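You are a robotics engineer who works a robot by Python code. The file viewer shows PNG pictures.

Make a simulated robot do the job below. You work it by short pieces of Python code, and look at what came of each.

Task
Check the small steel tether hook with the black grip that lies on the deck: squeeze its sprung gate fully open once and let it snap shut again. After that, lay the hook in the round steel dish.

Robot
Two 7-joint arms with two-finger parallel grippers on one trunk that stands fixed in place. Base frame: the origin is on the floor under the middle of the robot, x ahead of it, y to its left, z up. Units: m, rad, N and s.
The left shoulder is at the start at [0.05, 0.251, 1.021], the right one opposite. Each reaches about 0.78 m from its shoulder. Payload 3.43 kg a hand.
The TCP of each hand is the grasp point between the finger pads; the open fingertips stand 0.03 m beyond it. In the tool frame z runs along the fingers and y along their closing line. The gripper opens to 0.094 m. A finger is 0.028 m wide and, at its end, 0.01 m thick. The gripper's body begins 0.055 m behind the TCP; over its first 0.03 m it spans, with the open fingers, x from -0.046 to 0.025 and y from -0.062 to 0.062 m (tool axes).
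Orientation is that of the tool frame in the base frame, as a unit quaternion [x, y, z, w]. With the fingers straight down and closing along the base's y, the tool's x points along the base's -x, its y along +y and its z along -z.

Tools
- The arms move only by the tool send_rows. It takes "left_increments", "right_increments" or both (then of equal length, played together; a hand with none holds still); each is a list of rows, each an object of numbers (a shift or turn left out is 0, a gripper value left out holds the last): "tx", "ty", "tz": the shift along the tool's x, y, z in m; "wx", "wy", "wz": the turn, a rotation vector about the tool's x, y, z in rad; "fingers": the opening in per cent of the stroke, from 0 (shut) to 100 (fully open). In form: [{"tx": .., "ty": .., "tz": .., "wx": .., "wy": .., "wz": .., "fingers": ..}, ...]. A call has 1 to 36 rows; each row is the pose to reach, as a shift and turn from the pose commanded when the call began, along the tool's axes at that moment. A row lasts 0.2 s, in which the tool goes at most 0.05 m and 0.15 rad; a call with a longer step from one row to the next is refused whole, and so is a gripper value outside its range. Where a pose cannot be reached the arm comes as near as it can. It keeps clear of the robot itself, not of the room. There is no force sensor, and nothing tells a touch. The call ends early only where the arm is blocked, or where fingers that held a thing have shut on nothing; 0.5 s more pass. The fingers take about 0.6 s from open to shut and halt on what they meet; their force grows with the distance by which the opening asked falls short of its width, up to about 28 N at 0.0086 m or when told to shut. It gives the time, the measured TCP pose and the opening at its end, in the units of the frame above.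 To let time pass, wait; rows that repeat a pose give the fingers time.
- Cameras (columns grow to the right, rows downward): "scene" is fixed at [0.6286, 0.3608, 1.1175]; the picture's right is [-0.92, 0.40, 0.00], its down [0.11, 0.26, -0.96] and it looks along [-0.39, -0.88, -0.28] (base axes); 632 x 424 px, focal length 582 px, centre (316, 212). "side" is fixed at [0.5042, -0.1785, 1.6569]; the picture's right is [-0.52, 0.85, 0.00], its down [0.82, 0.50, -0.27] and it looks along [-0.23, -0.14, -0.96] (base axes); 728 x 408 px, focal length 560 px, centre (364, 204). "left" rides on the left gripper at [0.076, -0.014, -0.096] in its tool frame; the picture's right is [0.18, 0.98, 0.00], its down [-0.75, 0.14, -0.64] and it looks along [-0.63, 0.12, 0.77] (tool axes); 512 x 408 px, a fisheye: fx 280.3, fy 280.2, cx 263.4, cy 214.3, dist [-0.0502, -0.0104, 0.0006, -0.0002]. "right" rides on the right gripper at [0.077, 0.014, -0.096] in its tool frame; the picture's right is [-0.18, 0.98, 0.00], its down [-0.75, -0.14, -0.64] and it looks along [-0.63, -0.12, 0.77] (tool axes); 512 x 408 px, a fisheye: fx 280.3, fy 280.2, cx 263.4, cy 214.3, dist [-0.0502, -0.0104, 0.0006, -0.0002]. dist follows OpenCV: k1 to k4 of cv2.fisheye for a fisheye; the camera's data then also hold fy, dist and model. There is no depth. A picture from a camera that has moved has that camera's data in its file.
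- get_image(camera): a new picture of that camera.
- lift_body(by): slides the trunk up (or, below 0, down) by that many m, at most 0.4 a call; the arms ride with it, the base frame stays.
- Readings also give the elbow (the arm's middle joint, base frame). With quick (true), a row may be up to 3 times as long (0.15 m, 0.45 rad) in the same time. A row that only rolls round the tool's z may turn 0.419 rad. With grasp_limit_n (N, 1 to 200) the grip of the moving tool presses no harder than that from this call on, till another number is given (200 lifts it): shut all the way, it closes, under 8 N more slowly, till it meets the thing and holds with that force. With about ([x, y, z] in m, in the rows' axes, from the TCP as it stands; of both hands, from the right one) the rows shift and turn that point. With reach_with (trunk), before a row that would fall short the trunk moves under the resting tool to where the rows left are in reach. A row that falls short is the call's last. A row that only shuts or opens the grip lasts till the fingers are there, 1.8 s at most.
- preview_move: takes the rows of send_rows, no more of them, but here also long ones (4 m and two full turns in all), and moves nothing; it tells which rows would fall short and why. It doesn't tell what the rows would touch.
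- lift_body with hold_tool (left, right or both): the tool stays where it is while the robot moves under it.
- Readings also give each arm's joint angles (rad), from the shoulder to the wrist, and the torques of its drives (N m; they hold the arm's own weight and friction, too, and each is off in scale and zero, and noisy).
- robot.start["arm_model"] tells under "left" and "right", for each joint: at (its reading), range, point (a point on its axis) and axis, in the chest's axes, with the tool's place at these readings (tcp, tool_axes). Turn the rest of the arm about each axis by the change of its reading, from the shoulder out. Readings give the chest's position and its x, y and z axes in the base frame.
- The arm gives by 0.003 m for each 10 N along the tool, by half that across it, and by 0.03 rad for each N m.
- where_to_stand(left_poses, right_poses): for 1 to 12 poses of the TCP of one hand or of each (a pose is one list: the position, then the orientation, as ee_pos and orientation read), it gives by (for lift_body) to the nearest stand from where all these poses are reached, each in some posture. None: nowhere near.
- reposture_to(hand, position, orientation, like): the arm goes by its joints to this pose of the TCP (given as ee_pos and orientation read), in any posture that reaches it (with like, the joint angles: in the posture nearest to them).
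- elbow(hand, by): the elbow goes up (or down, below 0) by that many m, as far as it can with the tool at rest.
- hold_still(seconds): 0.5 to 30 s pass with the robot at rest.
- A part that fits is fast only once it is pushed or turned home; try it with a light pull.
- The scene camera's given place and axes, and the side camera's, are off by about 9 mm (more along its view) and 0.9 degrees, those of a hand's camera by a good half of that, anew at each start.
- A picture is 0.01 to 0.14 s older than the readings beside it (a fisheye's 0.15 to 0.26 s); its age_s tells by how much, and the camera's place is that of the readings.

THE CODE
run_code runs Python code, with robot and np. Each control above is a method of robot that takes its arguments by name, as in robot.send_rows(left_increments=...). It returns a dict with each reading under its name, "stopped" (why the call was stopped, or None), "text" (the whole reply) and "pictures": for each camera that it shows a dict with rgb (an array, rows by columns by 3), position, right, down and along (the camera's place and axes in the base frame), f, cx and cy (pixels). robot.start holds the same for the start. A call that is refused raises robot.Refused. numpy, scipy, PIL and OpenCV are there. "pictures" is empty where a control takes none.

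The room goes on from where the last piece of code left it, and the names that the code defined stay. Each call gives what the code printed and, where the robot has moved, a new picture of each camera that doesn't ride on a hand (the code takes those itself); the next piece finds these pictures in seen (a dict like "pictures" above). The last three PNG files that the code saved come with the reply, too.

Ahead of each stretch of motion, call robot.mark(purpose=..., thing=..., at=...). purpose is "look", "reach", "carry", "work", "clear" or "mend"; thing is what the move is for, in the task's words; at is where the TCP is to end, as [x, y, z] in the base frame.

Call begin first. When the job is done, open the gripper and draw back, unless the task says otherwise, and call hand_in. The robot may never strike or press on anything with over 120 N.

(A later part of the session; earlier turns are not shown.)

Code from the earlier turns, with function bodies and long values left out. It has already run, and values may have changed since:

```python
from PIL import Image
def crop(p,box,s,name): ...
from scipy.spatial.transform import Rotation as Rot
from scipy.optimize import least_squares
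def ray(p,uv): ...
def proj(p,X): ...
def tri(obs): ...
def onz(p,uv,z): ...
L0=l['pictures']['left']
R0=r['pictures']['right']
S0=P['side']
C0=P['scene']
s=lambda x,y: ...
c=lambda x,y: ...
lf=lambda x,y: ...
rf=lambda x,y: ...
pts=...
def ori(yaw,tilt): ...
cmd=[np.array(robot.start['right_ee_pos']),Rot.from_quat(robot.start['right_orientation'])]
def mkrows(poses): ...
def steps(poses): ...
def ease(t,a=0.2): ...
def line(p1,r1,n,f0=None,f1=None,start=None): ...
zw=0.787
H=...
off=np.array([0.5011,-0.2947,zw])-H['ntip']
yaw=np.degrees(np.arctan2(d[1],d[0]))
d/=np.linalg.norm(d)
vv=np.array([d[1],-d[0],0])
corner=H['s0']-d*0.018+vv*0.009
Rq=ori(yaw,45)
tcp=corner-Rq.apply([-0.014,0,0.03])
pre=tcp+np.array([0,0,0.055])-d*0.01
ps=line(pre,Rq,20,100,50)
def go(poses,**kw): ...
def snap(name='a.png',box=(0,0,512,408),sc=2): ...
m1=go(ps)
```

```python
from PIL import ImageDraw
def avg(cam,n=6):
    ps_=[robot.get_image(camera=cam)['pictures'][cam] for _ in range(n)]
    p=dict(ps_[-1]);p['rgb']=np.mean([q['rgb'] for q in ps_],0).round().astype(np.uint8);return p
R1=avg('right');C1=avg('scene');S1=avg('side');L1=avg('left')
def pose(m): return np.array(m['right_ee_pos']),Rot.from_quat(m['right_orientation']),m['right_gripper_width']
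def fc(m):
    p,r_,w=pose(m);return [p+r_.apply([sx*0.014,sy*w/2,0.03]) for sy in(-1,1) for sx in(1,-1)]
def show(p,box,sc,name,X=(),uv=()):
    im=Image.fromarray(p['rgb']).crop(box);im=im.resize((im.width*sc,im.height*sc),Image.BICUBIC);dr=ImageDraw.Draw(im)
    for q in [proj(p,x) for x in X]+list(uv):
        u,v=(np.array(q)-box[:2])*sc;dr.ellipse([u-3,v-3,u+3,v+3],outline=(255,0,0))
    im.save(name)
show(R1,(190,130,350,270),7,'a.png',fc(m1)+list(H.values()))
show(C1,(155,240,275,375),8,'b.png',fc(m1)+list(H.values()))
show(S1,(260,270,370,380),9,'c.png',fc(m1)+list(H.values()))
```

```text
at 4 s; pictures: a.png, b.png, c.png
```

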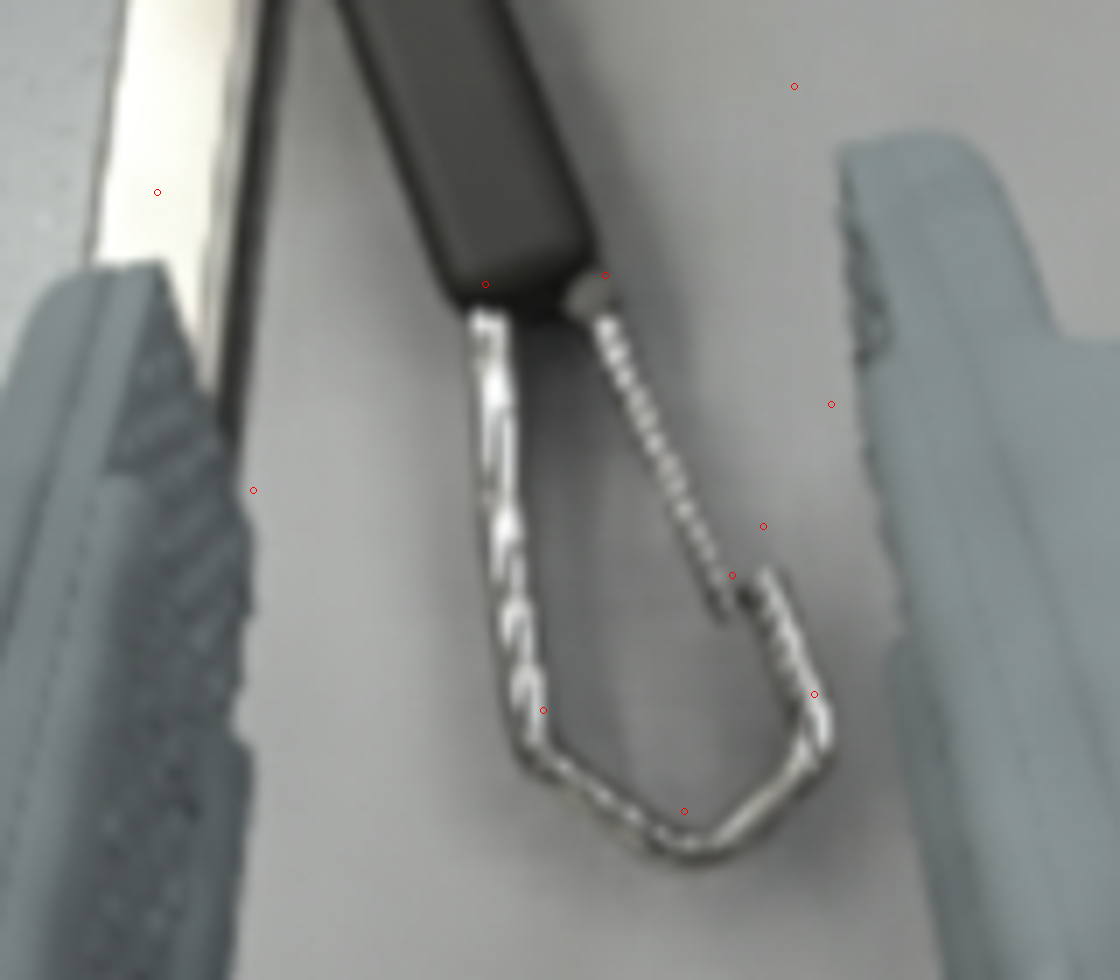

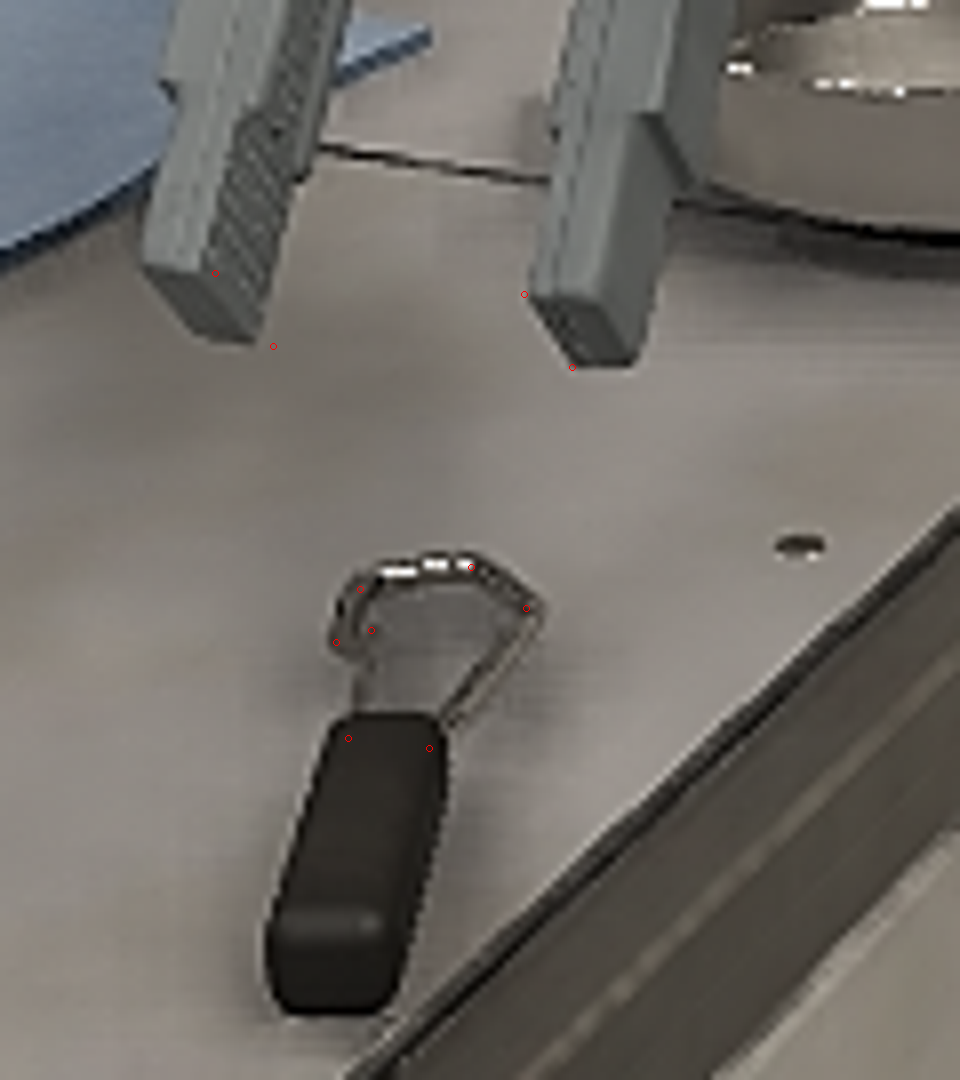

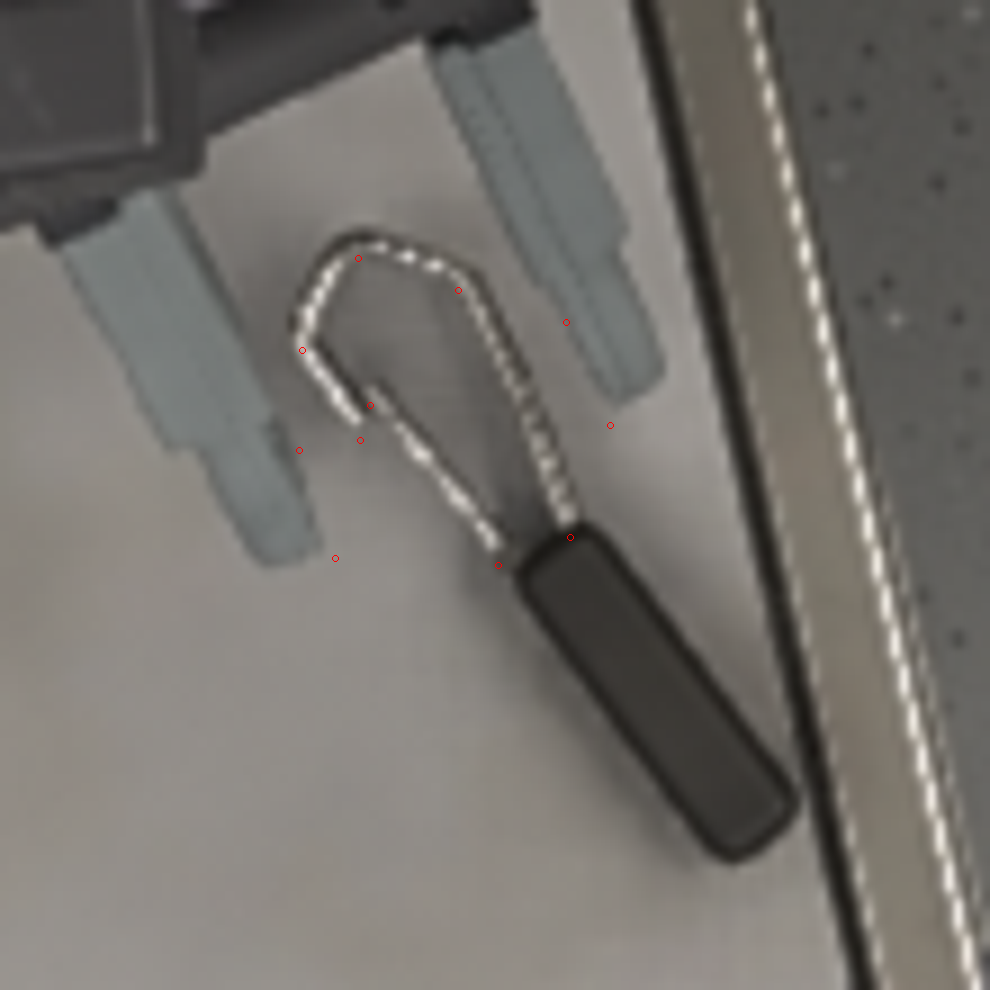

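```python
cr=lambda x0,y0,k:(lambda x,y:np.array([x0+x/k,y0+y/k]))
r1=cr(190,130,7);r0=cr(80,130,3);c1=cr(155,240,8);s1=cr(260,270,9);c0=cr(295,0,6);h2=cr(0,0,2)
st=robot.start
TP={'0':pose(st),'1':pose(m1),'L':(np.array(st['left_ee_pos']),Rot.from_quat(st['left_orientation']),0.094)}
V={'S':(S0,'side'),'C':(C0,'scene'),'L':(L0,'left'),'R0':(R0,'right'),'R1':(R1,'right')}
nm={id(S0):'S',id(C0):'C',id(L0):'L',id(R0):'R0'}
OB={k:[(nm[id(p)],np.array(u,float)) for p,u in o] for k,o in pts.items()}
OB['spinebend'].append(('R1',r1(530,752)));OB['apex'].append(('R1',r1(695,855)));OB['nosebend'].append(('R1',r1(822,742)))
OB['nosetip'].append(('R1',r1(765,578)));OB['gatehinge'].append(('R1',r1(600,318)))
OB['clothA'].append(('R1',h2(917,589)));OB['screw'].append(('R1',h2(474,597)))
OB['gatetip']=[('S',s(280,343)),('R1',r1(724,612)),('C',c(368,288))]
OB['spine0']=[('S',s(480,475)),('R1',r1(488,315)),('R0',rf(497,487)),('L',lf(412,563))]
FO=[('R1','1',1,-1,r1(160,262)),('R1','1',-1,-1,r1(252,535)),('R1','1',1,1,r1(838,148)),
('R0','0',1,-1,r0(274,138)),('R0','0',-1,-1,r0(324,254)),('R0','0',1,1,r0(828,46)),('R0','0',-1,1,r0(826,178)),
('C','1',1,1,c1(201,268)),('C','1',-1,1,c1(256,343)),('C','1',1,-1,c1(529,293)),('C','1',-1,-1,c1(579,366)),
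('S','1',1,1,s1(322,552)),('S','1',1,-1,s1(616,410)),
('C','0',-1,-1,c0(145,760)),('C','0',1,-1,c0(250,760)),('C','0',-1,1,c0(337,822)),
('C','L',-1,-1,c0(212,678)),('C','L',1,-1,c0(382,672)),('C','L',-1,1,c0(560,768)),
('L','L',1,-1,h2(352,292)),('L','L',-1,-1,h2(352,382)),('L','L',1,1,h2(718,356)),('L','L',-1,1,h2(683,430))]
cams=['side','scene','left','right']
def corr(p,e):
    M=np.c_[p['right'],p['down'],p['along']];M2=M@Rot.from_rotvec(e[3:]).as_matrix()
    q=dict(p);q['position']=p['position']+M@e[:3];q['right'],q['down'],q['along']=M2.T;return q
def BA(verbose=True):
    keys=list(OB);tk=list(TP)
    X0=np.concatenate([tri([(V[v][0],u) for v,u in OB[k]])[0] for k in keys])
    def unpack(x):
        E={cn:x[6*i:6*i+6] for i,cn in enumerate(cams)};fg=x[24:27]
        dT={k:x[27+3*i:30+3*i] for i,k in enumerate(tk)}
        X=dict(zip(keys,x[27+3*len(tk):].reshape(-1,3)))
        W={v:corr(p,E[cn]) for v,(p,cn) in V.items()}
        for v in W:
            t='L' if v=='L' else v[1:] if v[0]=='R' else None
            if t: W[v]['position']=W[v]['position']+dT[t]
        return E,fg,dT,X,W
    def f(x,rep=False):
        E,fg,dT,X,W=unpack(x);res=[]
        for k in keys:
            rr=[proj(W[v],X[k])-u for v,u in OB[k]];res+=[q/0.6 for q in rr]
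            if rep:print(k,X[k],[(o[0],np.round(q,1).tolist()) for o,q in zip(OB[k],rr)])
        for v,t,sx,sy,u in FO:
            p,r_,w=TP[t];q=proj(W[v],p+dT[t]+r_.apply([sx*(0.014+fg[0]),sy*(w/2+fg[1]),0.03+fg[2]]))-u;res.append(q/0.7)
            if rep and np.abs(q).max()>1:print('F',v,t,sx,sy,q)
        for cn in cams:
            k=1 if cn in('side','scene') else 0.6
            res+=[E[cn][:3]/(np.array([.005,.005,.008])*k),E[cn][3:]/(0.01*k)]
        res+=[fg/np.array([.001,.002,.0007])]+[dT[k]/0.0005 for k in tk]
        res+=[np.array([X['screw'][2]-X['screw2'][2],X['screw'][2]-X['screw3'][2]])/0.0005]
        res+=[np.array([X['clothA'][2]-X['clothB'][2],X['clothA'][2]-X['clothC'][2]])/0.001]
        return np.concatenate(res)
    sol=least_squares(f,np.r_[np.zeros(27+3*len(tk)),X0],x_scale=0.001,loss='soft_l1')
    f(sol.x,verbose);E,fg,dT,X,W=unpack(sol.x);print(E,fg,dT);return E,fg,dT,X,W
E,fg,dT,X,W=BA()
```

```text
screw [ 0.4197 -0.3161  0.779 ] [('S', [-0.0, 0.3]), ('C', [0.6, 0.1]), ('L', [0.1, 0.2]), ('R0', [0.8, 0.3]), ('R1', [0.2, 0.6])]
screw2 [ 0.152  -0.5841  0.779 ] [('S', [0.1, -0.2]), ('R0', [0.1, 0.1])]
screw3 [ 0.2411 -0.4948  0.7791] [('S', [-0.2, 0.1]), ('R0', [0.1, -0.2])]
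dishc [ 0.332  -0.4671  0.7948] [('S', [0.2, 0.3]), ('R0', [-0.3, 0.0])]
clothA [ 0.5607 -0.4424  0.7818] [('S', [-0.1, -1.5]), ('C', [-0.1, -0.0]), ('L', [-0.1, 0.2]), ('R0', [-0.1, 0.2]), ('R1', [-0.2, -0.3])]
clothB [ 0.6976 -0.5887  0.7818] [('S', [-0.2, 0.6]), ('C', [0.7, 0.1]), ('L', [-0.9, 0.5]), ('R0', [-0.0, -0.4])]
clothC [ 0.4177 -0.5783  0.7818] [('S', [0.6, 0.2]), ('C', [-0.6, 0.1]), ('L', [-0.6, -0.1]), ('R0', [-0.4, -0.1])]
spinebend [ 0.4691 -0.2943  0.7878] [('S', [0.6, -0.2]), ('C', [0.2, -0.1]), ('L', [0.3, -0.5]), ('R0', [-0.5, 0.6]), ('R1', [0.3, -0.2])]
apex [ 0.4751 -0.3134  0.791 ] [('S', [-1.1, -0.1]), ('L', [-0.3, -0.5]), ('R0', [1.4, -0.2]), ('R1', [0.0, -0.1])]
nosebend [ 0.4923 -0.3133  0.7865] [('S', [-0.7, -0.2]), ('L', [0.5, 0.0]), ('R0', [0.6, 0.0]), ('R1', [-0.0, 0.1])]
nosetip [ 0.4991 -0.2963  0.7862] [('S', [-0.3, -0.5]), ('C', [-0.4, -0.2]), ('L', [0.1, -0.3]), ('R0', [0.1, -0.3]), ('R1', [-0.0, -0.2])]
gatehinge [ 0.5042 -0.2642  0.7875] [('S', [0.3, -0.1]), ('L', [-0.3, 0.2]), ('R0', [-1.3, -0.4]), ('R1', [-0.0, -0.4])]
gatetip [ 0.4935 -0.2965  0.7877] [('S', [0.4, 0.1]), ('R1', [0.2, 0.0]), ('C', [0.1, -0.1])]
spine0 [ 0.4949 -0.2565  0.7872] [('S', [-0.0, 0.4]), ('R1', [-0.2, 0.7]), ('R0', [-0.0, 0.4]), ('L', [0.6, 0.5])]
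F R1 1 1 -1 [-1.483  -3.3574]
F R1 1 -1 -1 [-1.1657 -1.2791]
F R1 1 1 1 [-1.2941 -2.7784]
F R0 0 1 1 [0.0081 1.3681]
F L L -1 -1 [-0.2687 -1.1681]
{'side': array([-0.0005, -0.0003,  0.0065, -0.0029, -0.0003, -0.0019]), 'scene': array([ 0.0011,  0.0009,  0.0128, -0.0001, -0.0038, -0.0025]), 'left': array([ 0.0002, -0.0048, -0.0012, -0.002 , -0.0121, -0.0076]), 'right': array([-0.0013, -0.0023,  0.0005,  0.0022,  0.0035, -0.001 ])} [-0.0004  0.0014 -0.0007] {'0': array([-0.0001,  0.0002,  0.0001]), '1': array([-0.0001, -0.0001, -0.0001]), 'L': array([0.0002, 0.    , 0.0001])}
at 4 s; pictures: none, as the robot has not moved
```

```python
for p,t in((R0,'0'),(R1,'1')):
    pp,r_,w=TP[t];print(r_.inv().apply(p['position']-pp),r_.inv().apply(p['along']),r_.inv().apply(p['right']))
g=robot.get_image(camera='right');print({k:v for k,v in g.items() if k!='pictures'})
def fcs(t):
    p,r_,w=TP[t];return [p+dT[t]+r_.apply([sx*(0.014+fg[0]),sy*(w/2+fg[1]),0.03+fg[2]]) for sy in(-1,1) for sx in(1,-1)]
show(W['R0'],(120,125,410,245),4,'a.png',fcs('0'))
show(W['R1'],(120,125,410,265),4,'b.png',fcs('1'))
LL=corr(L1,E['left']);show(LL,(30,50,190,170),6,'c.png',fcs('1'))
```

```text
[ 0.0778  0.0141 -0.0947] [-0.6326 -0.1192  0.7653] [-0.1871  0.9823 -0.0015]
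[ 0.0756  0.0147 -0.0959] [-0.6319 -0.1172  0.7662] [-0.1818  0.9833  0.0006]
{'stopped': None, 'text': 'taken', 'taken': ''}
at 4 s; pictures: a.png, b.png, c.png
```

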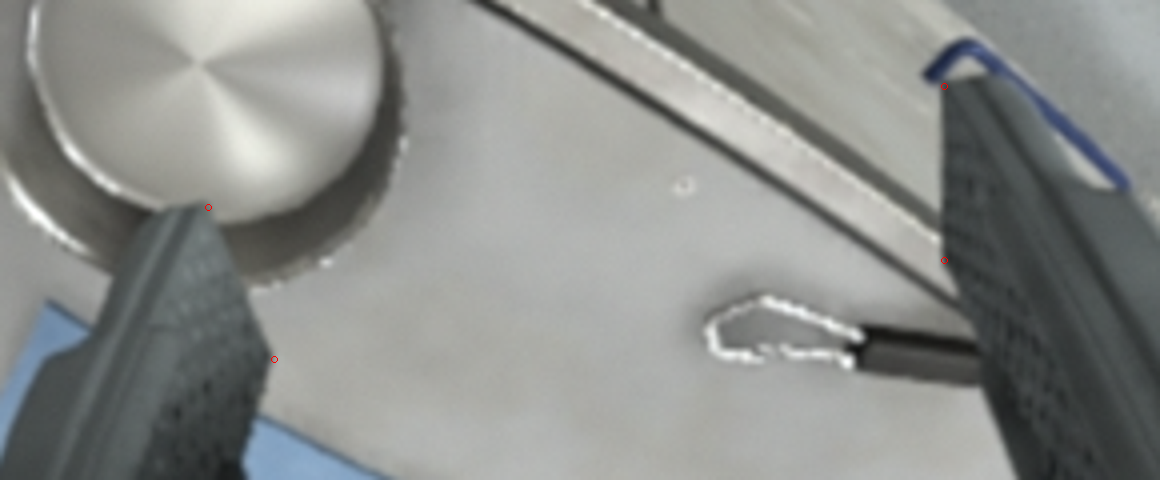

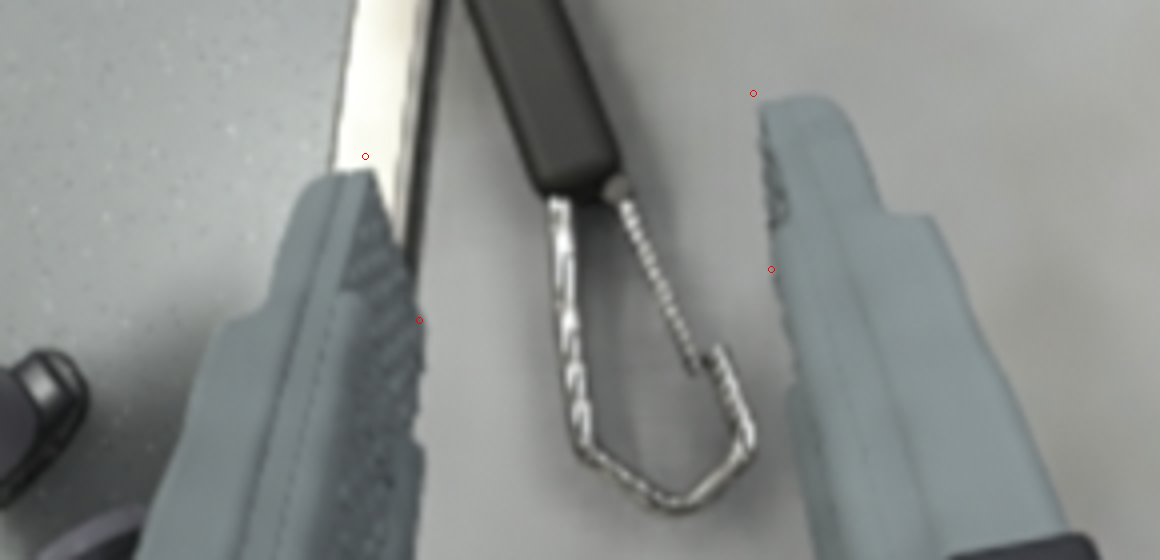

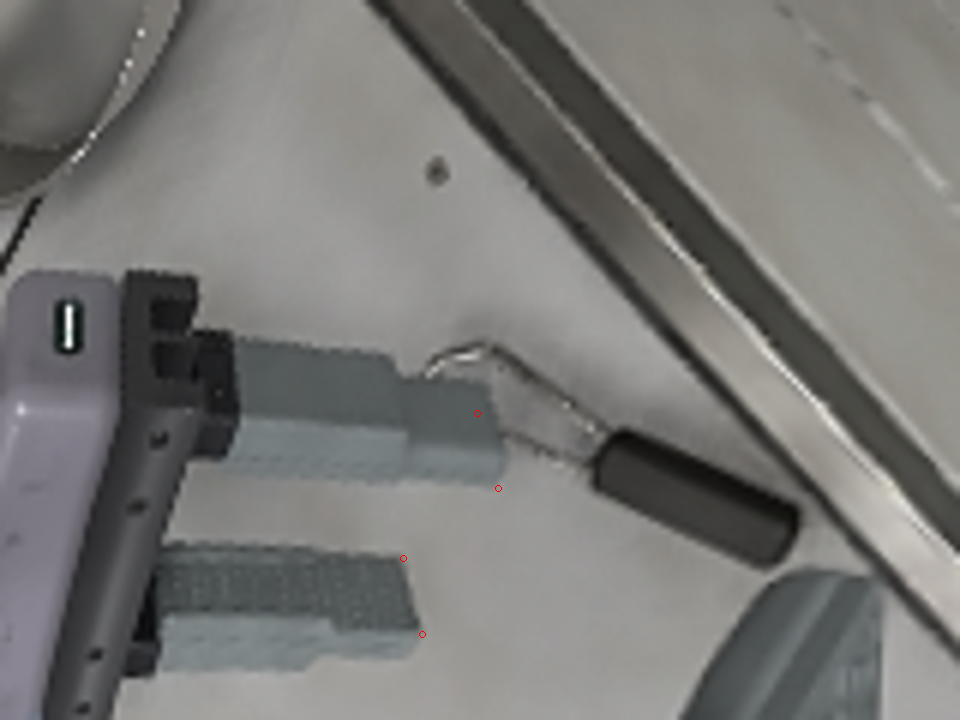

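```python
def mount(pos,right,along):
    a=np.array(along);a/=np.linalg.norm(a);r_=np.array(right);r_-=a*(a@r_);r_/=np.linalg.norm(r_)
    return np.array(pos),Rot.from_matrix(np.c_[r_,np.cross(a,r_),a])
MT={'right':mount([0.0767,0.0142,-0.0956],[-0.184,0.983,0.],[-0.632,-0.118,0.766]),'left':mount([0.076,-0.014,-0.0956],[0.184,0.983,0.],[-0.631,0.118,0.767])}
def camat(p,r_,cn,base):
    q=dict(base);q['position']=p+r_.apply(MT[cn][0]);q['right'],q['down'],q['along']=(r_*MT[cn][1]).as_matrix().T;return q
def fuse(tp,pic,cn='right'):
    p,r_,w=tp;rc=Rot.from_matrix(np.c_[pic['right'],pic['down'],pic['along']])*MT[cn][1].inv()
    rm=Rot.concatenate([r_,rc]).mean();pc=pic['position']-rm.apply(MT[cn][0]);return (p+pc)/2,rm,w
TP={'0':fuse(pose(st),R0),'1':fuse(pose(m1),R1),'L':fuse((np.array(st['left_ee_pos']),Rot.from_quat(st['left_orientation']),0.094),L0,'left')}
l1=cr(30,50,6)
FO+=[('L','1',-1,1,l1(403,558)),('L','1',1,1,l1(421,633))]
OB['apex']=[o for o in OB['apex'] if o[0]!='R0']
wire=['spinebend','apex','nosebend','nosetip','gatehinge','gatetip','spine0']
def BA(verbose=True):
    keys=list(OB);tk=list(TP)
    X0=np.concatenate([tri([(V[v][0],u) for v,u in OB[k]])[0] for k in keys])
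    def unpack(x):
        E={cn:x[6*i:6*i+6] for i,cn in enumerate(cams)};fg=x[24:27]
        dT={k:x[27+6*i:33+6*i] for i,k in enumerate(tk)}
        T={k:(TP[k][0]+dT[k][:3],Rot.from_rotvec(dT[k][3:])*TP[k][1],TP[k][2]) for k in tk}
        X=dict(zip(keys,x[27+6*len(tk):].reshape(-1,3)));W={}
        for v,(p,cn) in V.items():
            t='L' if v=='L' else v[1:] if v[0]=='R' else None
            W[v]=corr(camat(T[t][0],T[t][1],cn,p) if t else p,E[cn])
        return E,fg,dT,X,W,T
    def f(x,rep=False):
        E,fg,dT,X,W,T=unpack(x);res=[]
        for k in keys:
            rr=[proj(W[v],X[k])-u for v,u in OB[k]];res+=[q/0.6 for q in rr]
            if rep:print(k,X[k],[(o[0],np.round(q,1).tolist()) for o,q in zip(OB[k],rr)])
        for v,t,sx,sy,u in FO:
            p,r_,w=T[t];q=proj(W[v],p+r_.apply([sx*(0.014+fg[0]),sy*(w/2+fg[1]),0.03+fg[2]]))-u;res.append(q/0.7)
            if rep and np.abs(q).max()>1:print('F',v,t,sx,sy,q)
        for cn in cams:
            k=1 if cn in('side','scene') else 0.6
            res+=[E[cn][:3]/(np.array([.005,.005,.008])*k),E[cn][3:]/(0.01*k)]
        res+=[fg/np.array([.001,.002,.0007])]+[dT[k]/np.array([.0006]*3+[.002]*3) for k in tk]
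        res+=[np.array([X['screw'][2]-X['screw2'][2],X['screw'][2]-X['screw3'][2]])/0.0005]
        res+=[np.array([X['clothA'][2]-X['clothB'][2],X['clothA'][2]-X['clothC'][2]])/0.001]
        zz=np.array([X[k][2] for k in wire]);res.append((zz-zz.mean())/0.001)
        return np.concatenate(res)
    sol=least_squares(f,np.r_[np.zeros(27+6*len(tk)),X0],x_scale=0.001,loss='soft_l1')
    f(sol.x,verbose);E,fg,dT,X,W,T=unpack(sol.x);print(E,fg,dT);return E,fg,T,X,W
E,fg,T,X,W=BA()
du=X['spinebend']-X['spine0'];du[2]=0;du/=np.linalg.norm(du);dv=np.array([-du[1],du[0],0]);print('yaw',np.degrees(np.arctan2(-du[1],-du[0])))
zw=np.mean([X[k][2] for k in wire])
uv=lambda q:np.round(1000*np.array([(q-X['spine0'])@du,(q-X['spine0'])@dv,q[2]]),1)
for k in wire:print(k,uv(X[k]))
print('pivot',uv(onz(W['R1'],r1(590,294),zw+0.002)),'nose end',uv(onz(W['R1'],r1(760,562),zw)))
p,r_,w=T['1'];print('corner',uv(p+r_.apply([-0.014,0,0.03])),p-cmd[0],(r_*cmd[1].inv()).as_rotvec())
zd=X['screw'][2]
a=onz(W['C'],c1(335,1014),zd);print('grip rear bottom',a,uv(a))
print('grip rear top',tri([(W['C'],c1(335,915)),(W['R1'],h2(482,211)),(W['S'],s1(758,828))]))
```

```text
screw [ 0.4199 -0.3152  0.7794] [('S', [0.1, 0.3]), ('C', [0.6, 0.1]), ('L', [0.1, 0.2]), ('R0', [1.0, 0.1]), ('R1', [0.3, 0.6])]
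screw2 [ 0.1524 -0.5825  0.7794] [('S', [0.1, -0.2]), ('R0', [0.1, 0.1])]
screw3 [ 0.2414 -0.4937  0.7794] [('S', [-0.2, 0.0]), ('R0', [0.1, -0.2])]
dishc [ 0.3322 -0.4662  0.7951] [('S', [0.2, 0.2]), ('R0', [-0.3, 0.0])]
clothA [ 0.5607 -0.4416  0.7821] [('S', [-0.0, -1.5]), ('C', [-0.2, -0.0]), ('L', [-0.1, 0.2]), ('R0', [0.0, 0.1]), ('R1', [-0.2, -0.3])]
clothB [ 0.6972 -0.5879  0.7822] [('S', [-0.2, 0.6]), ('C', [0.6, 0.2]), ('L', [-1.0, 0.5]), ('R0', [0.0, -0.5])]
clothC [ 0.4176 -0.5772  0.7821] [('S', [0.7, 0.2]), ('C', [-0.6, 0.0]), ('L', [-0.8, -0.1]), ('R0', [-0.3, -0.2])]
spinebend [ 0.4693 -0.2935  0.788 ] [('S', [0.7, -0.1]), ('C', [0.2, -0.1]), ('L', [0.3, -0.4]), ('R0', [-0.4, 0.4]), ('R1', [0.3, -0.1])]
apex [ 0.4751 -0.3125  0.7885] [('S', [-0.7, 0.1]), ('L', [0.5, -1.1]), ('R1', [0.0, -0.0])]
nosebend [ 0.4924 -0.3124  0.7875] [('S', [-0.6, -0.2]), ('L', [0.3, 0.2]), ('R0', [0.9, 0.2]), ('R1', [-0.1, 0.2])]
nosetip [ 0.4992 -0.2955  0.787 ] [('S', [-0.2, -0.4]), ('C', [-0.3, -0.5]), ('L', [0.0, -0.1]), ('R0', [0.3, -0.2]), ('R1', [-0.0, -0.1])]
gatehinge [ 0.5044 -0.2635  0.788 ] [('S', [0.4, -0.0]), ('L', [-0.3, 0.3]), ('R0', [-1.2, -0.5]), ('R1', [-0.0, -0.3])]
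gatetip [ 0.4937 -0.2957  0.788 ] [('S', [0.5, 0.2]), ('R1', [0.2, 0.1]), ('C', [0.1, -0.0])]
spine0 [ 0.4951 -0.2559  0.7878] [('S', [0.0, 0.4]), ('R1', [-0.1, 0.9]), ('R0', [0.1, 0.4]), ('L', [0.5, 0.6])]
F R1 1 -1 -1 [0.166  1.5814]
{'side': array([-0.0018, -0.0017,  0.0066, -0.005 ,  0.0018, -0.0014]), 'scene': array([ 0.0004,  0.0009,  0.0126, -0.0005, -0.0026, -0.0012]), 'left': array([ 0.0004, -0.0047, -0.0011, -0.003 , -0.0112, -0.0057]), 'right': array([-0.0013, -0.0033,  0.0005, -0.0001,  0.0032,  0.0013])} [-0.0004  0.0014 -0.0006] {'0': array([-0.0001,  0.0002,  0.0002,  0.0013,  0.0001, -0.0003]), '1': array([-0.0001, -0.0002, -0.0001, -0.0005,  0.0001,  0.0013]), 'L': array([ 0.0002,  0.    ,  0.    , -0.0004, -0.0008, -0.    ])}
yaw 55.57475126641104
spinebend [ 45.6  -0.  788. ]
apex [ 58.   15.6 788.5]
nosebend [ 48.1  29.7 787.5]
nosetip [ 30.4  25.9 787. ]
gatehinge [  1.  12. 788.]
gatetip [ 33.7  21.4 788. ]
spine0 [  0.    0.  787.8]
pivot [ -1.   11.3 789.8] nose end [ 28.9  25.5 787.8]
corner [ 26.8   9.7 836.7] [-0.0008  0.0007  0.0017] [ 0.0011 -0.006  -0.002 ]
grip rear bottom [ 0.5205 -0.2043  0.7794] [-56.9  -8.2 779.4]
grip rear top (array([ 0.5204, -0.2032,  0.7946]), [array([-0.5,  0.2]), array([-1.1,  0.3]), array([-0.3,  0.1])])
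at 4 s; pictures: none, as the robot has not moved
```

```python
def aim(pd,rd,T_):
    # desired true pose -> commanded pose, using the last measured offset
    return pd-(T_[0]-cmd[0]),(T_[1]*cmd[1].inv()).inv()*rd
yaw=np.degrees(np.arctan2(-du[1],-du[0]));Rq=ori(yaw,45)
corner=X['spine0']+du*0.019+dv*0.0085;corner[2]=0.782
tcp=corner-Rq.apply([-0.014,0,0.03])
pc,rc=aim(tcp,Rq,T['1'])
p0=cmd[0].copy();ps=line(pc,rc,8)
ps=[(np.r_[(p0+(pc-p0)*ease(min(1,(i+1)/6)))[:2],p[2]],r_,f) for i,(p,r_,f) in enumerate(ps)]
robot.mark(purpose='reach',thing="tether hook's sprung gate",at=[float(x) for x in tcp])
m2=go(ps)
R2=avg('right');C2=avg('scene');S2=avg('side');L2=avg('left')
TP['2']=fuse(pose(m2),R2);p,r_,w=TP['2'];print('corner',uv(p+r_.apply([-0.014,0,0.03])),(r_*Rq.inv()).as_rotvec())
def fcT(t):
    p,r_,w=t;return [p+r_.apply([sx*(0.014+fg[0]),sy*(w/2+fg[1]),0.03+fg[2]]) for sy in(-1,1) for sx in(1,-1)]
def hc(t,pic): return corr(camat(t[0],t[1],'right',pic),E['right'])
PX=fcT(TP['2'])+[X[k] for k in wire]
show(hc(TP['2'],R2),(180,125,360,295),6,'a.png',PX)
show(corr(C2,E['scene']),(155,270,275,375),8,'b.png',PX)
show(dict(W['L'],rgb=L2['rgb']),(60,70,190,170),7,'c.png',PX)
```

```text
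None 6.3 [0.4875, -0.2857, 0.811] [0.818, 0.429, 0.338, -0.182] 0.0468 elbow [0.1922, -0.5024, 1.104] [-0.944, 2.121, 0.463, 1.787, -0.407, 0.403, -1.22] [8.34, 3.42, 6.69, -0.64, 0.27, -0.46, 0.03] [-0.0001, -0.0005, 1.0212]
err [ 0.0018  0.0006 -0.0004] [ 0.0074 -0.001  -0.0028]
corner [ 18.4  10.1 780.4] [0.0057 0.005  0.001 ]
at 6 s; pictures: scene, side, a.png, b.png, c.png
```

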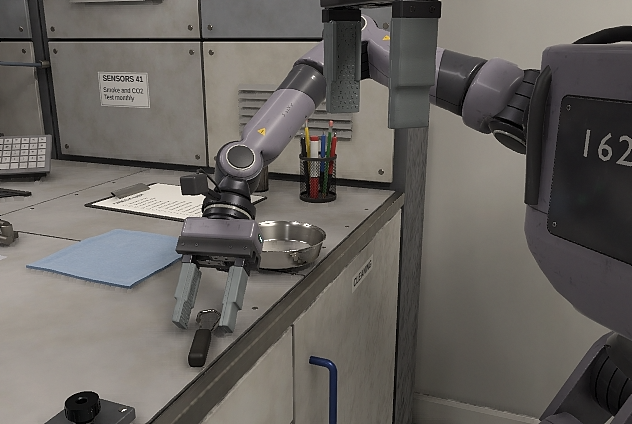

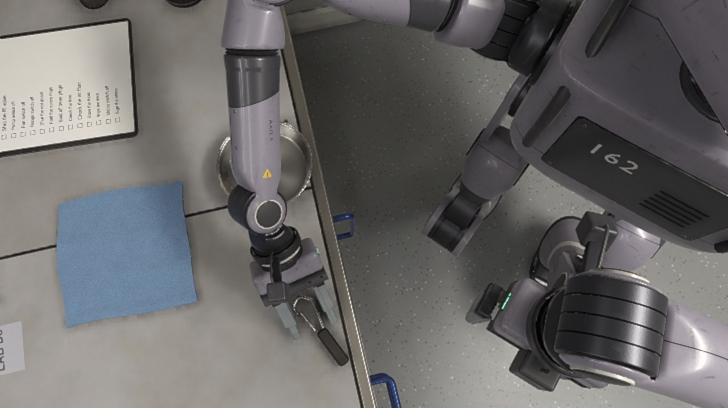

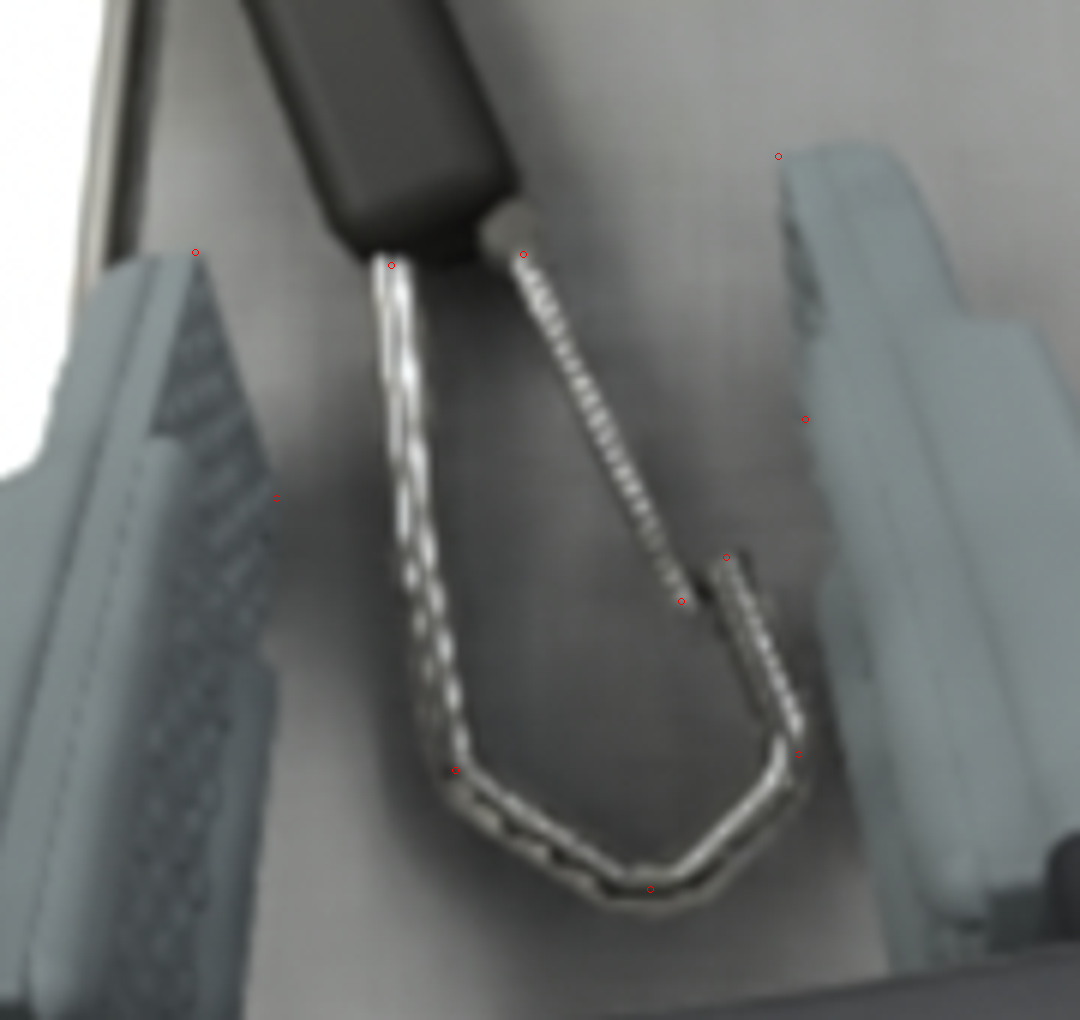

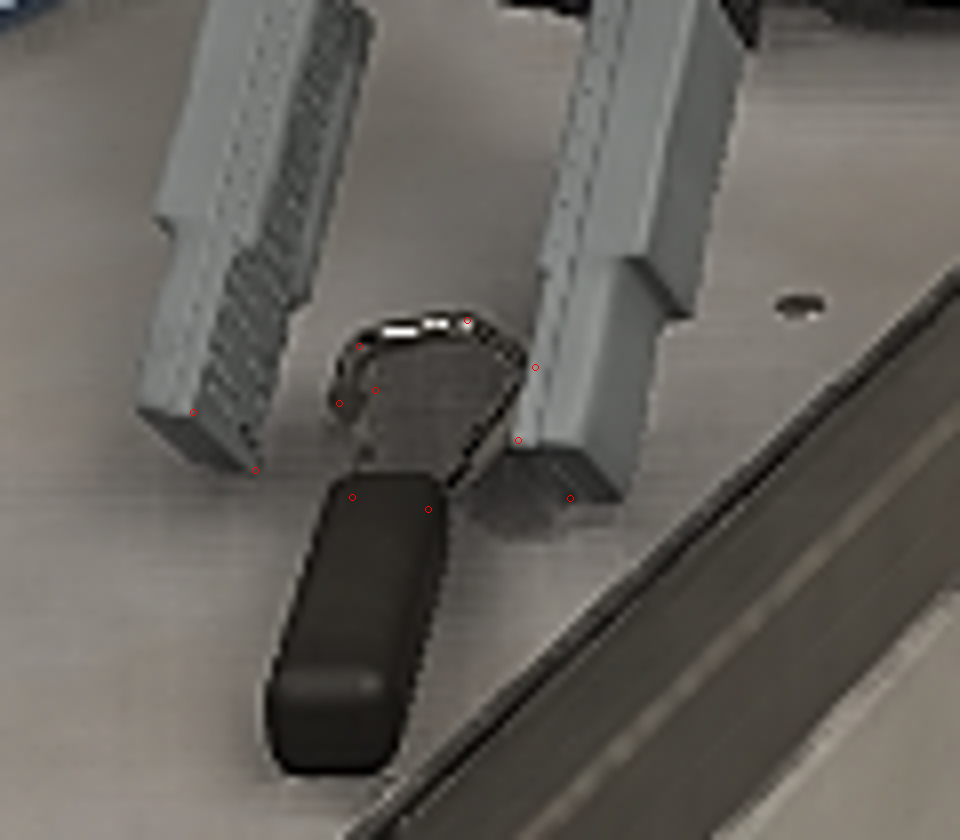

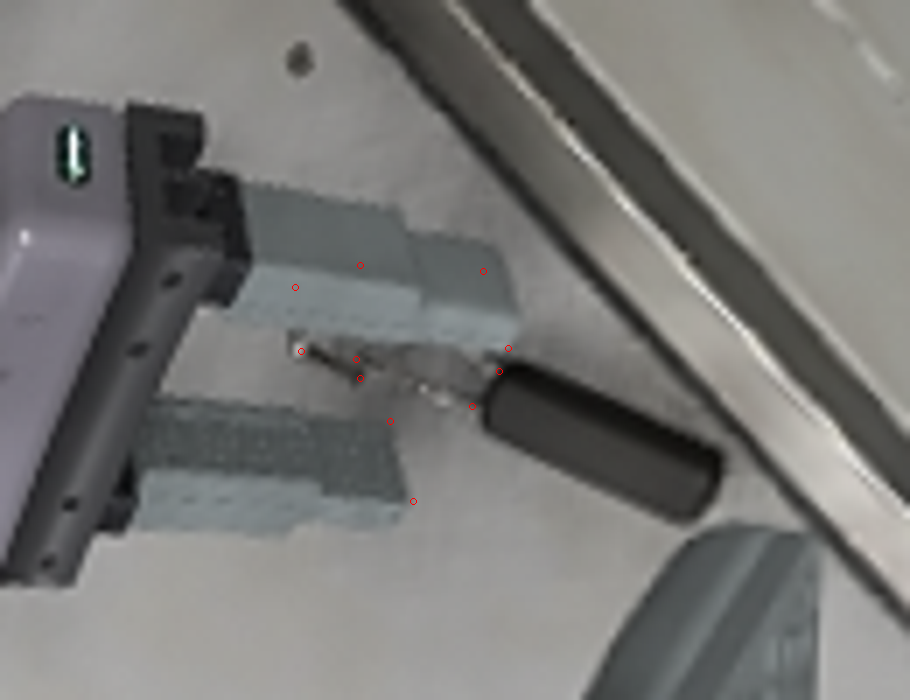

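```python
p1=cmd[0]+np.array([0,0,0.0012])-dv*0.001
ps=[(cmd[0]+(p1-cmd[0])*min(1,(i+1)/2),cmd[1],f) for i,f in enumerate([42,34,27,20,14,0])]
robot.mark(purpose='work',thing="tether hook's sprung gate",at=[float(x) for x in tcp])
m3=go(ps,grasp_limit_n=18)
R3=avg('right');C3=avg('scene')
TP['3']=fuse(pose(m3),R3);p,r_,w=TP['3'];print('corner',uv(p+r_.apply([-0.014,0,0.03])))
show(hc(TP['3'],R3),(180,125,360,295),6,'a.png')
show(corr(C3,E['scene']),(155,270,275,375),8,'b.png')
```

```text
None 9.0 [0.4872, -0.2856, 0.8142] [0.817, 0.431, 0.337, -0.181] 0.0116 elbow [0.1905, -0.5007, 1.1056] [-0.929, 2.121, 0.45, 1.798, -0.412, 0.4, -1.211] [8.59, 3.81, 6.79, -0.48, 0.27, -0.46, 0.1] [-0.0001, -0.0005, 1.0212]
err [0.0023 0.0002 0.0016] [ 0.0039 -0.0016  0.001 ]
corner [ 18.8   9.5 782.4]
at 9 s; pictures: scene, side, a.png, b.png
```

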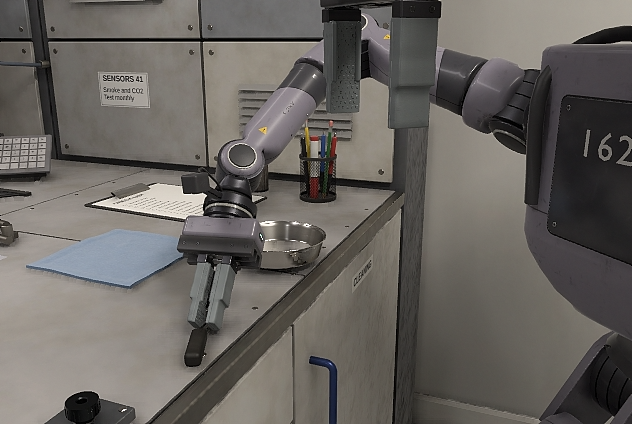

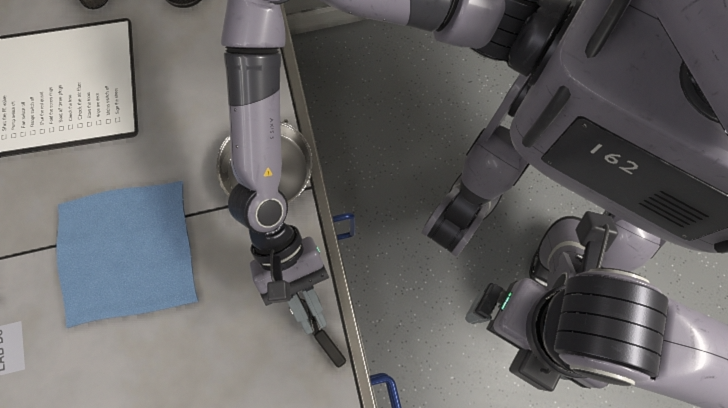

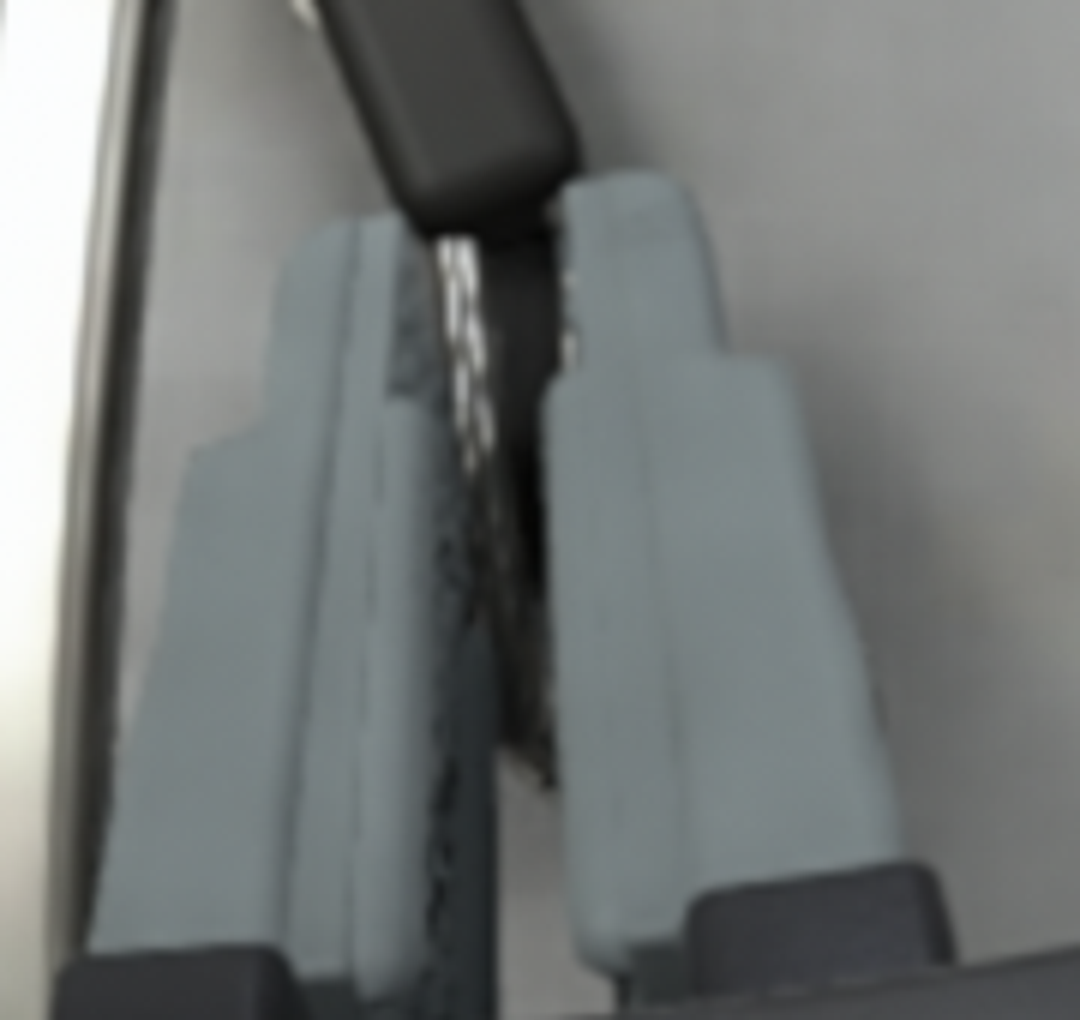

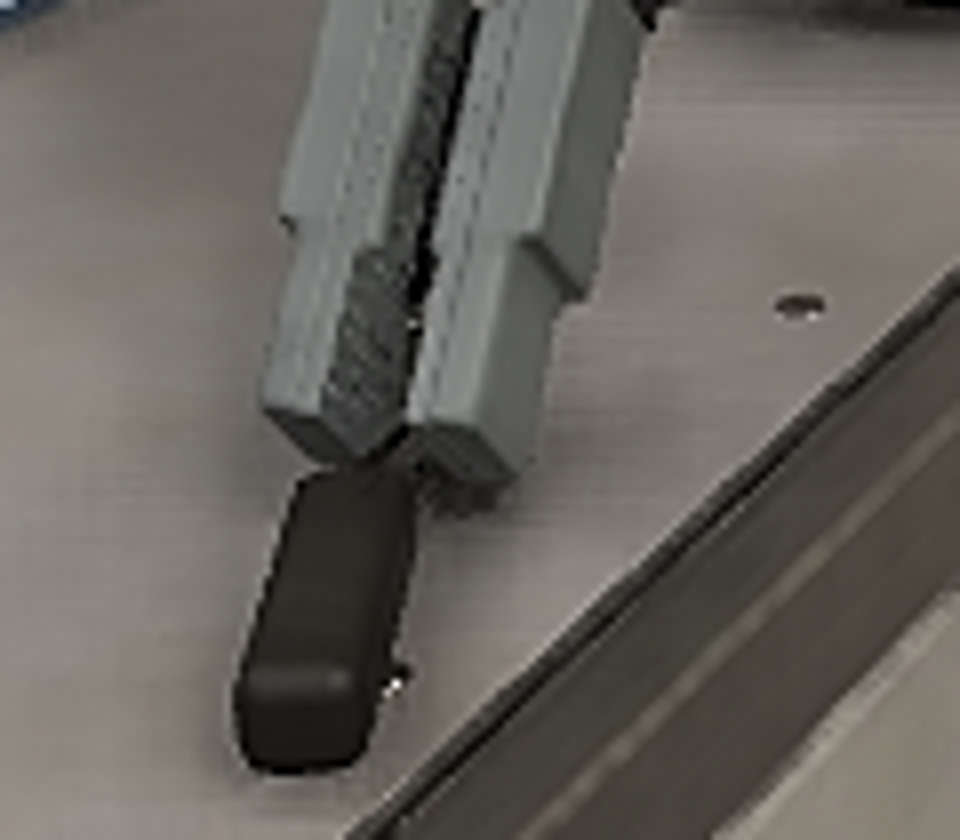

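```python
def avgf(cam,n=24):
    return np.mean([robot.get_image(camera=cam)['pictures'][cam]['rgb'] for _ in range(n)],0)
def gam(a,g=0.5,lo=0,hi=200): return (np.clip((a-lo)/(hi-lo),0,1)**g*255).astype(np.uint8)
A3=avgf('right');B3=avgf('side');D3=avgf('left')
W3=hc(TP['3'],R3)
show(dict(W3,rgb=gam(A3,0.55,5,160)),(235,150,305,270),9,'a.png')
show(dict(W['S'],rgb=gam(B3,0.7)),(280,280,350,370),11,'b.png')
show(dict(W['L'],rgb=gam(D3,0.7)),(85,95,175,155),11,'c.png')
```

```text
at 9 s; pictures: a.png, b.png, c.png
```

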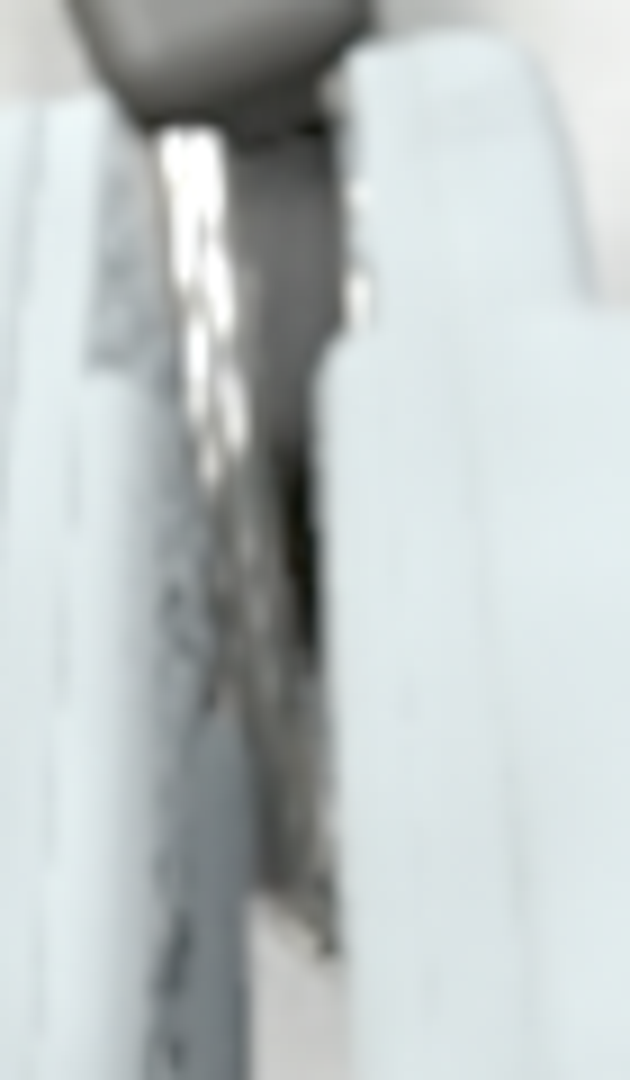

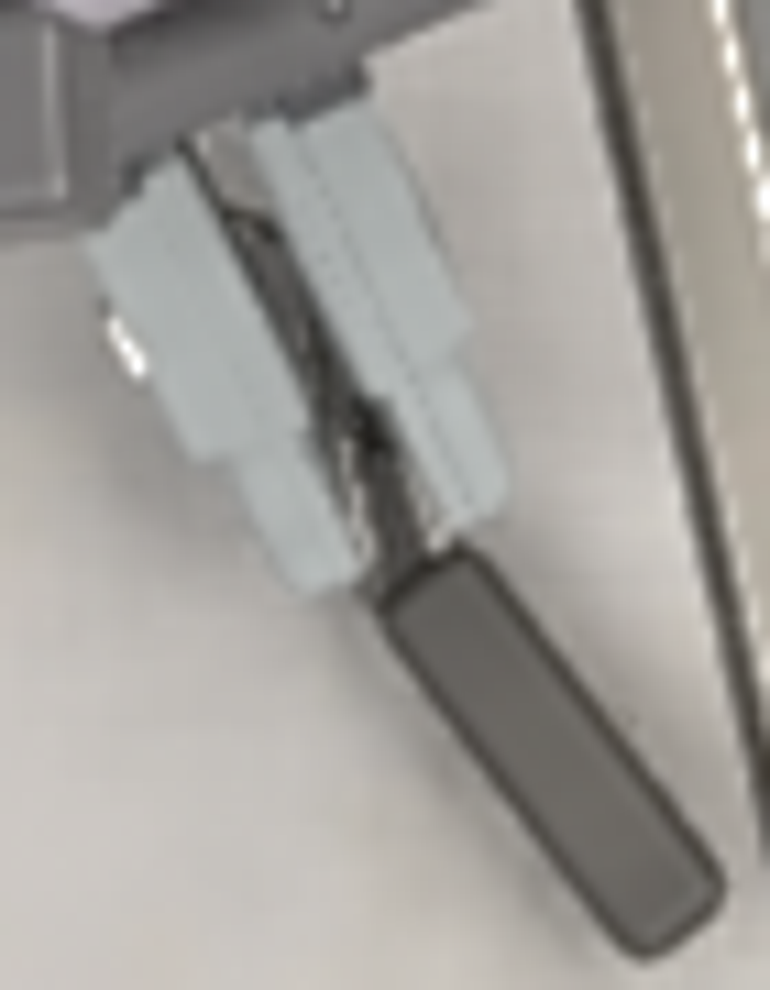

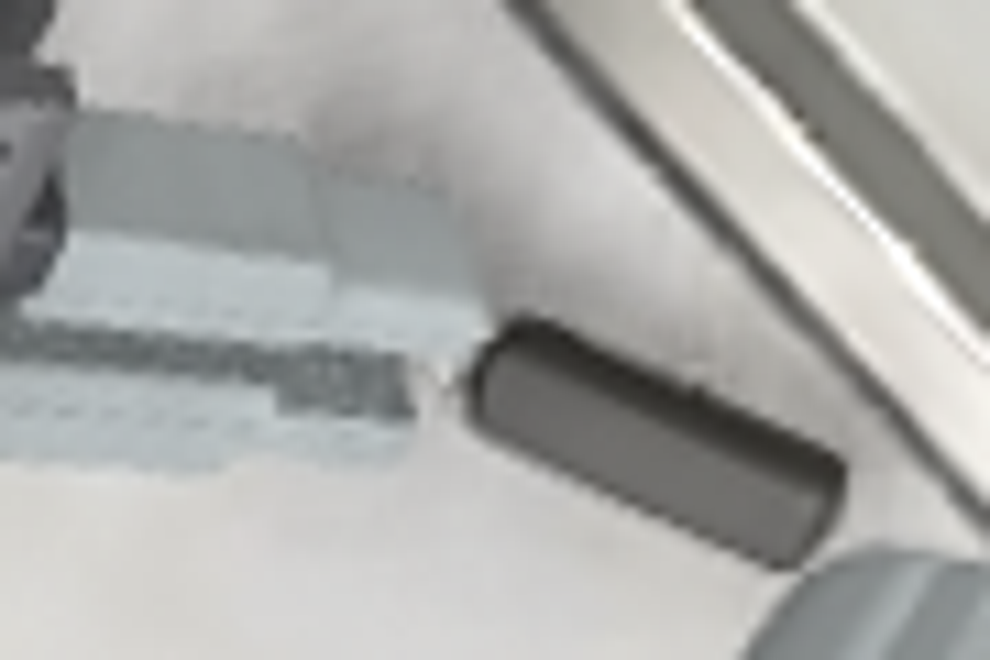

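```python
r3=cr(235,150,9);s3=cr(280,280,11)
for n,q in dict(s0=(192,135),smid=(225,440),sb=(300,880),pivL=(322,92),g1=(360,195),g2=(358,300),gapend=(308,650),gapL=(280,500)).items():print(n,uv(onz(W3,r3(*q),zw)))
for n,q in dict(g0=(367,550),g1=(358,510),g2=(345,452),g3=(325,385),g4=(312,335),s0=(437,540),nb=(118,322),nt=(138,370)).items():print('side',n,uv(onz(W['S'],s3(*q),zw)))
show(dict(W['S'],rgb=gam(B3,0.9,20,130)),(295,295,327,340),22,'b.png')
show(dict(W3,rgb=gam(A3,0.9,10,120)),(250,190,282,260),14,'a.png')
```

```text
s0 [ -1.5   5.4 787.8]
smid [ 17.5   5.  787.8]
sb [ 43.9   6.  787.8]
pivL [ -2.9  13.6 787.8]
g1 [  3.9  15.  787.8]
g2 [ 10.3  14.  787.8]
gapend [ 30.6   8.3 787.8]
gapL [ 21.5   7.8 787.8]
side g0 [  3.6  14.8 787.8]
side g1 [  9.   13.8 787.8]
side g2 [ 17.   12.4 787.8]
side g3 [ 26.4  11.5 787.8]
side g4 [ 33.4  10.5 787.8]
side s0 [  0.9   5.5 787.8]
side nb [ 46.   34.3 787.8]
side nt [ 38.8  34.2 787.8]
at 9 s; pictures: b.png, a.png
```

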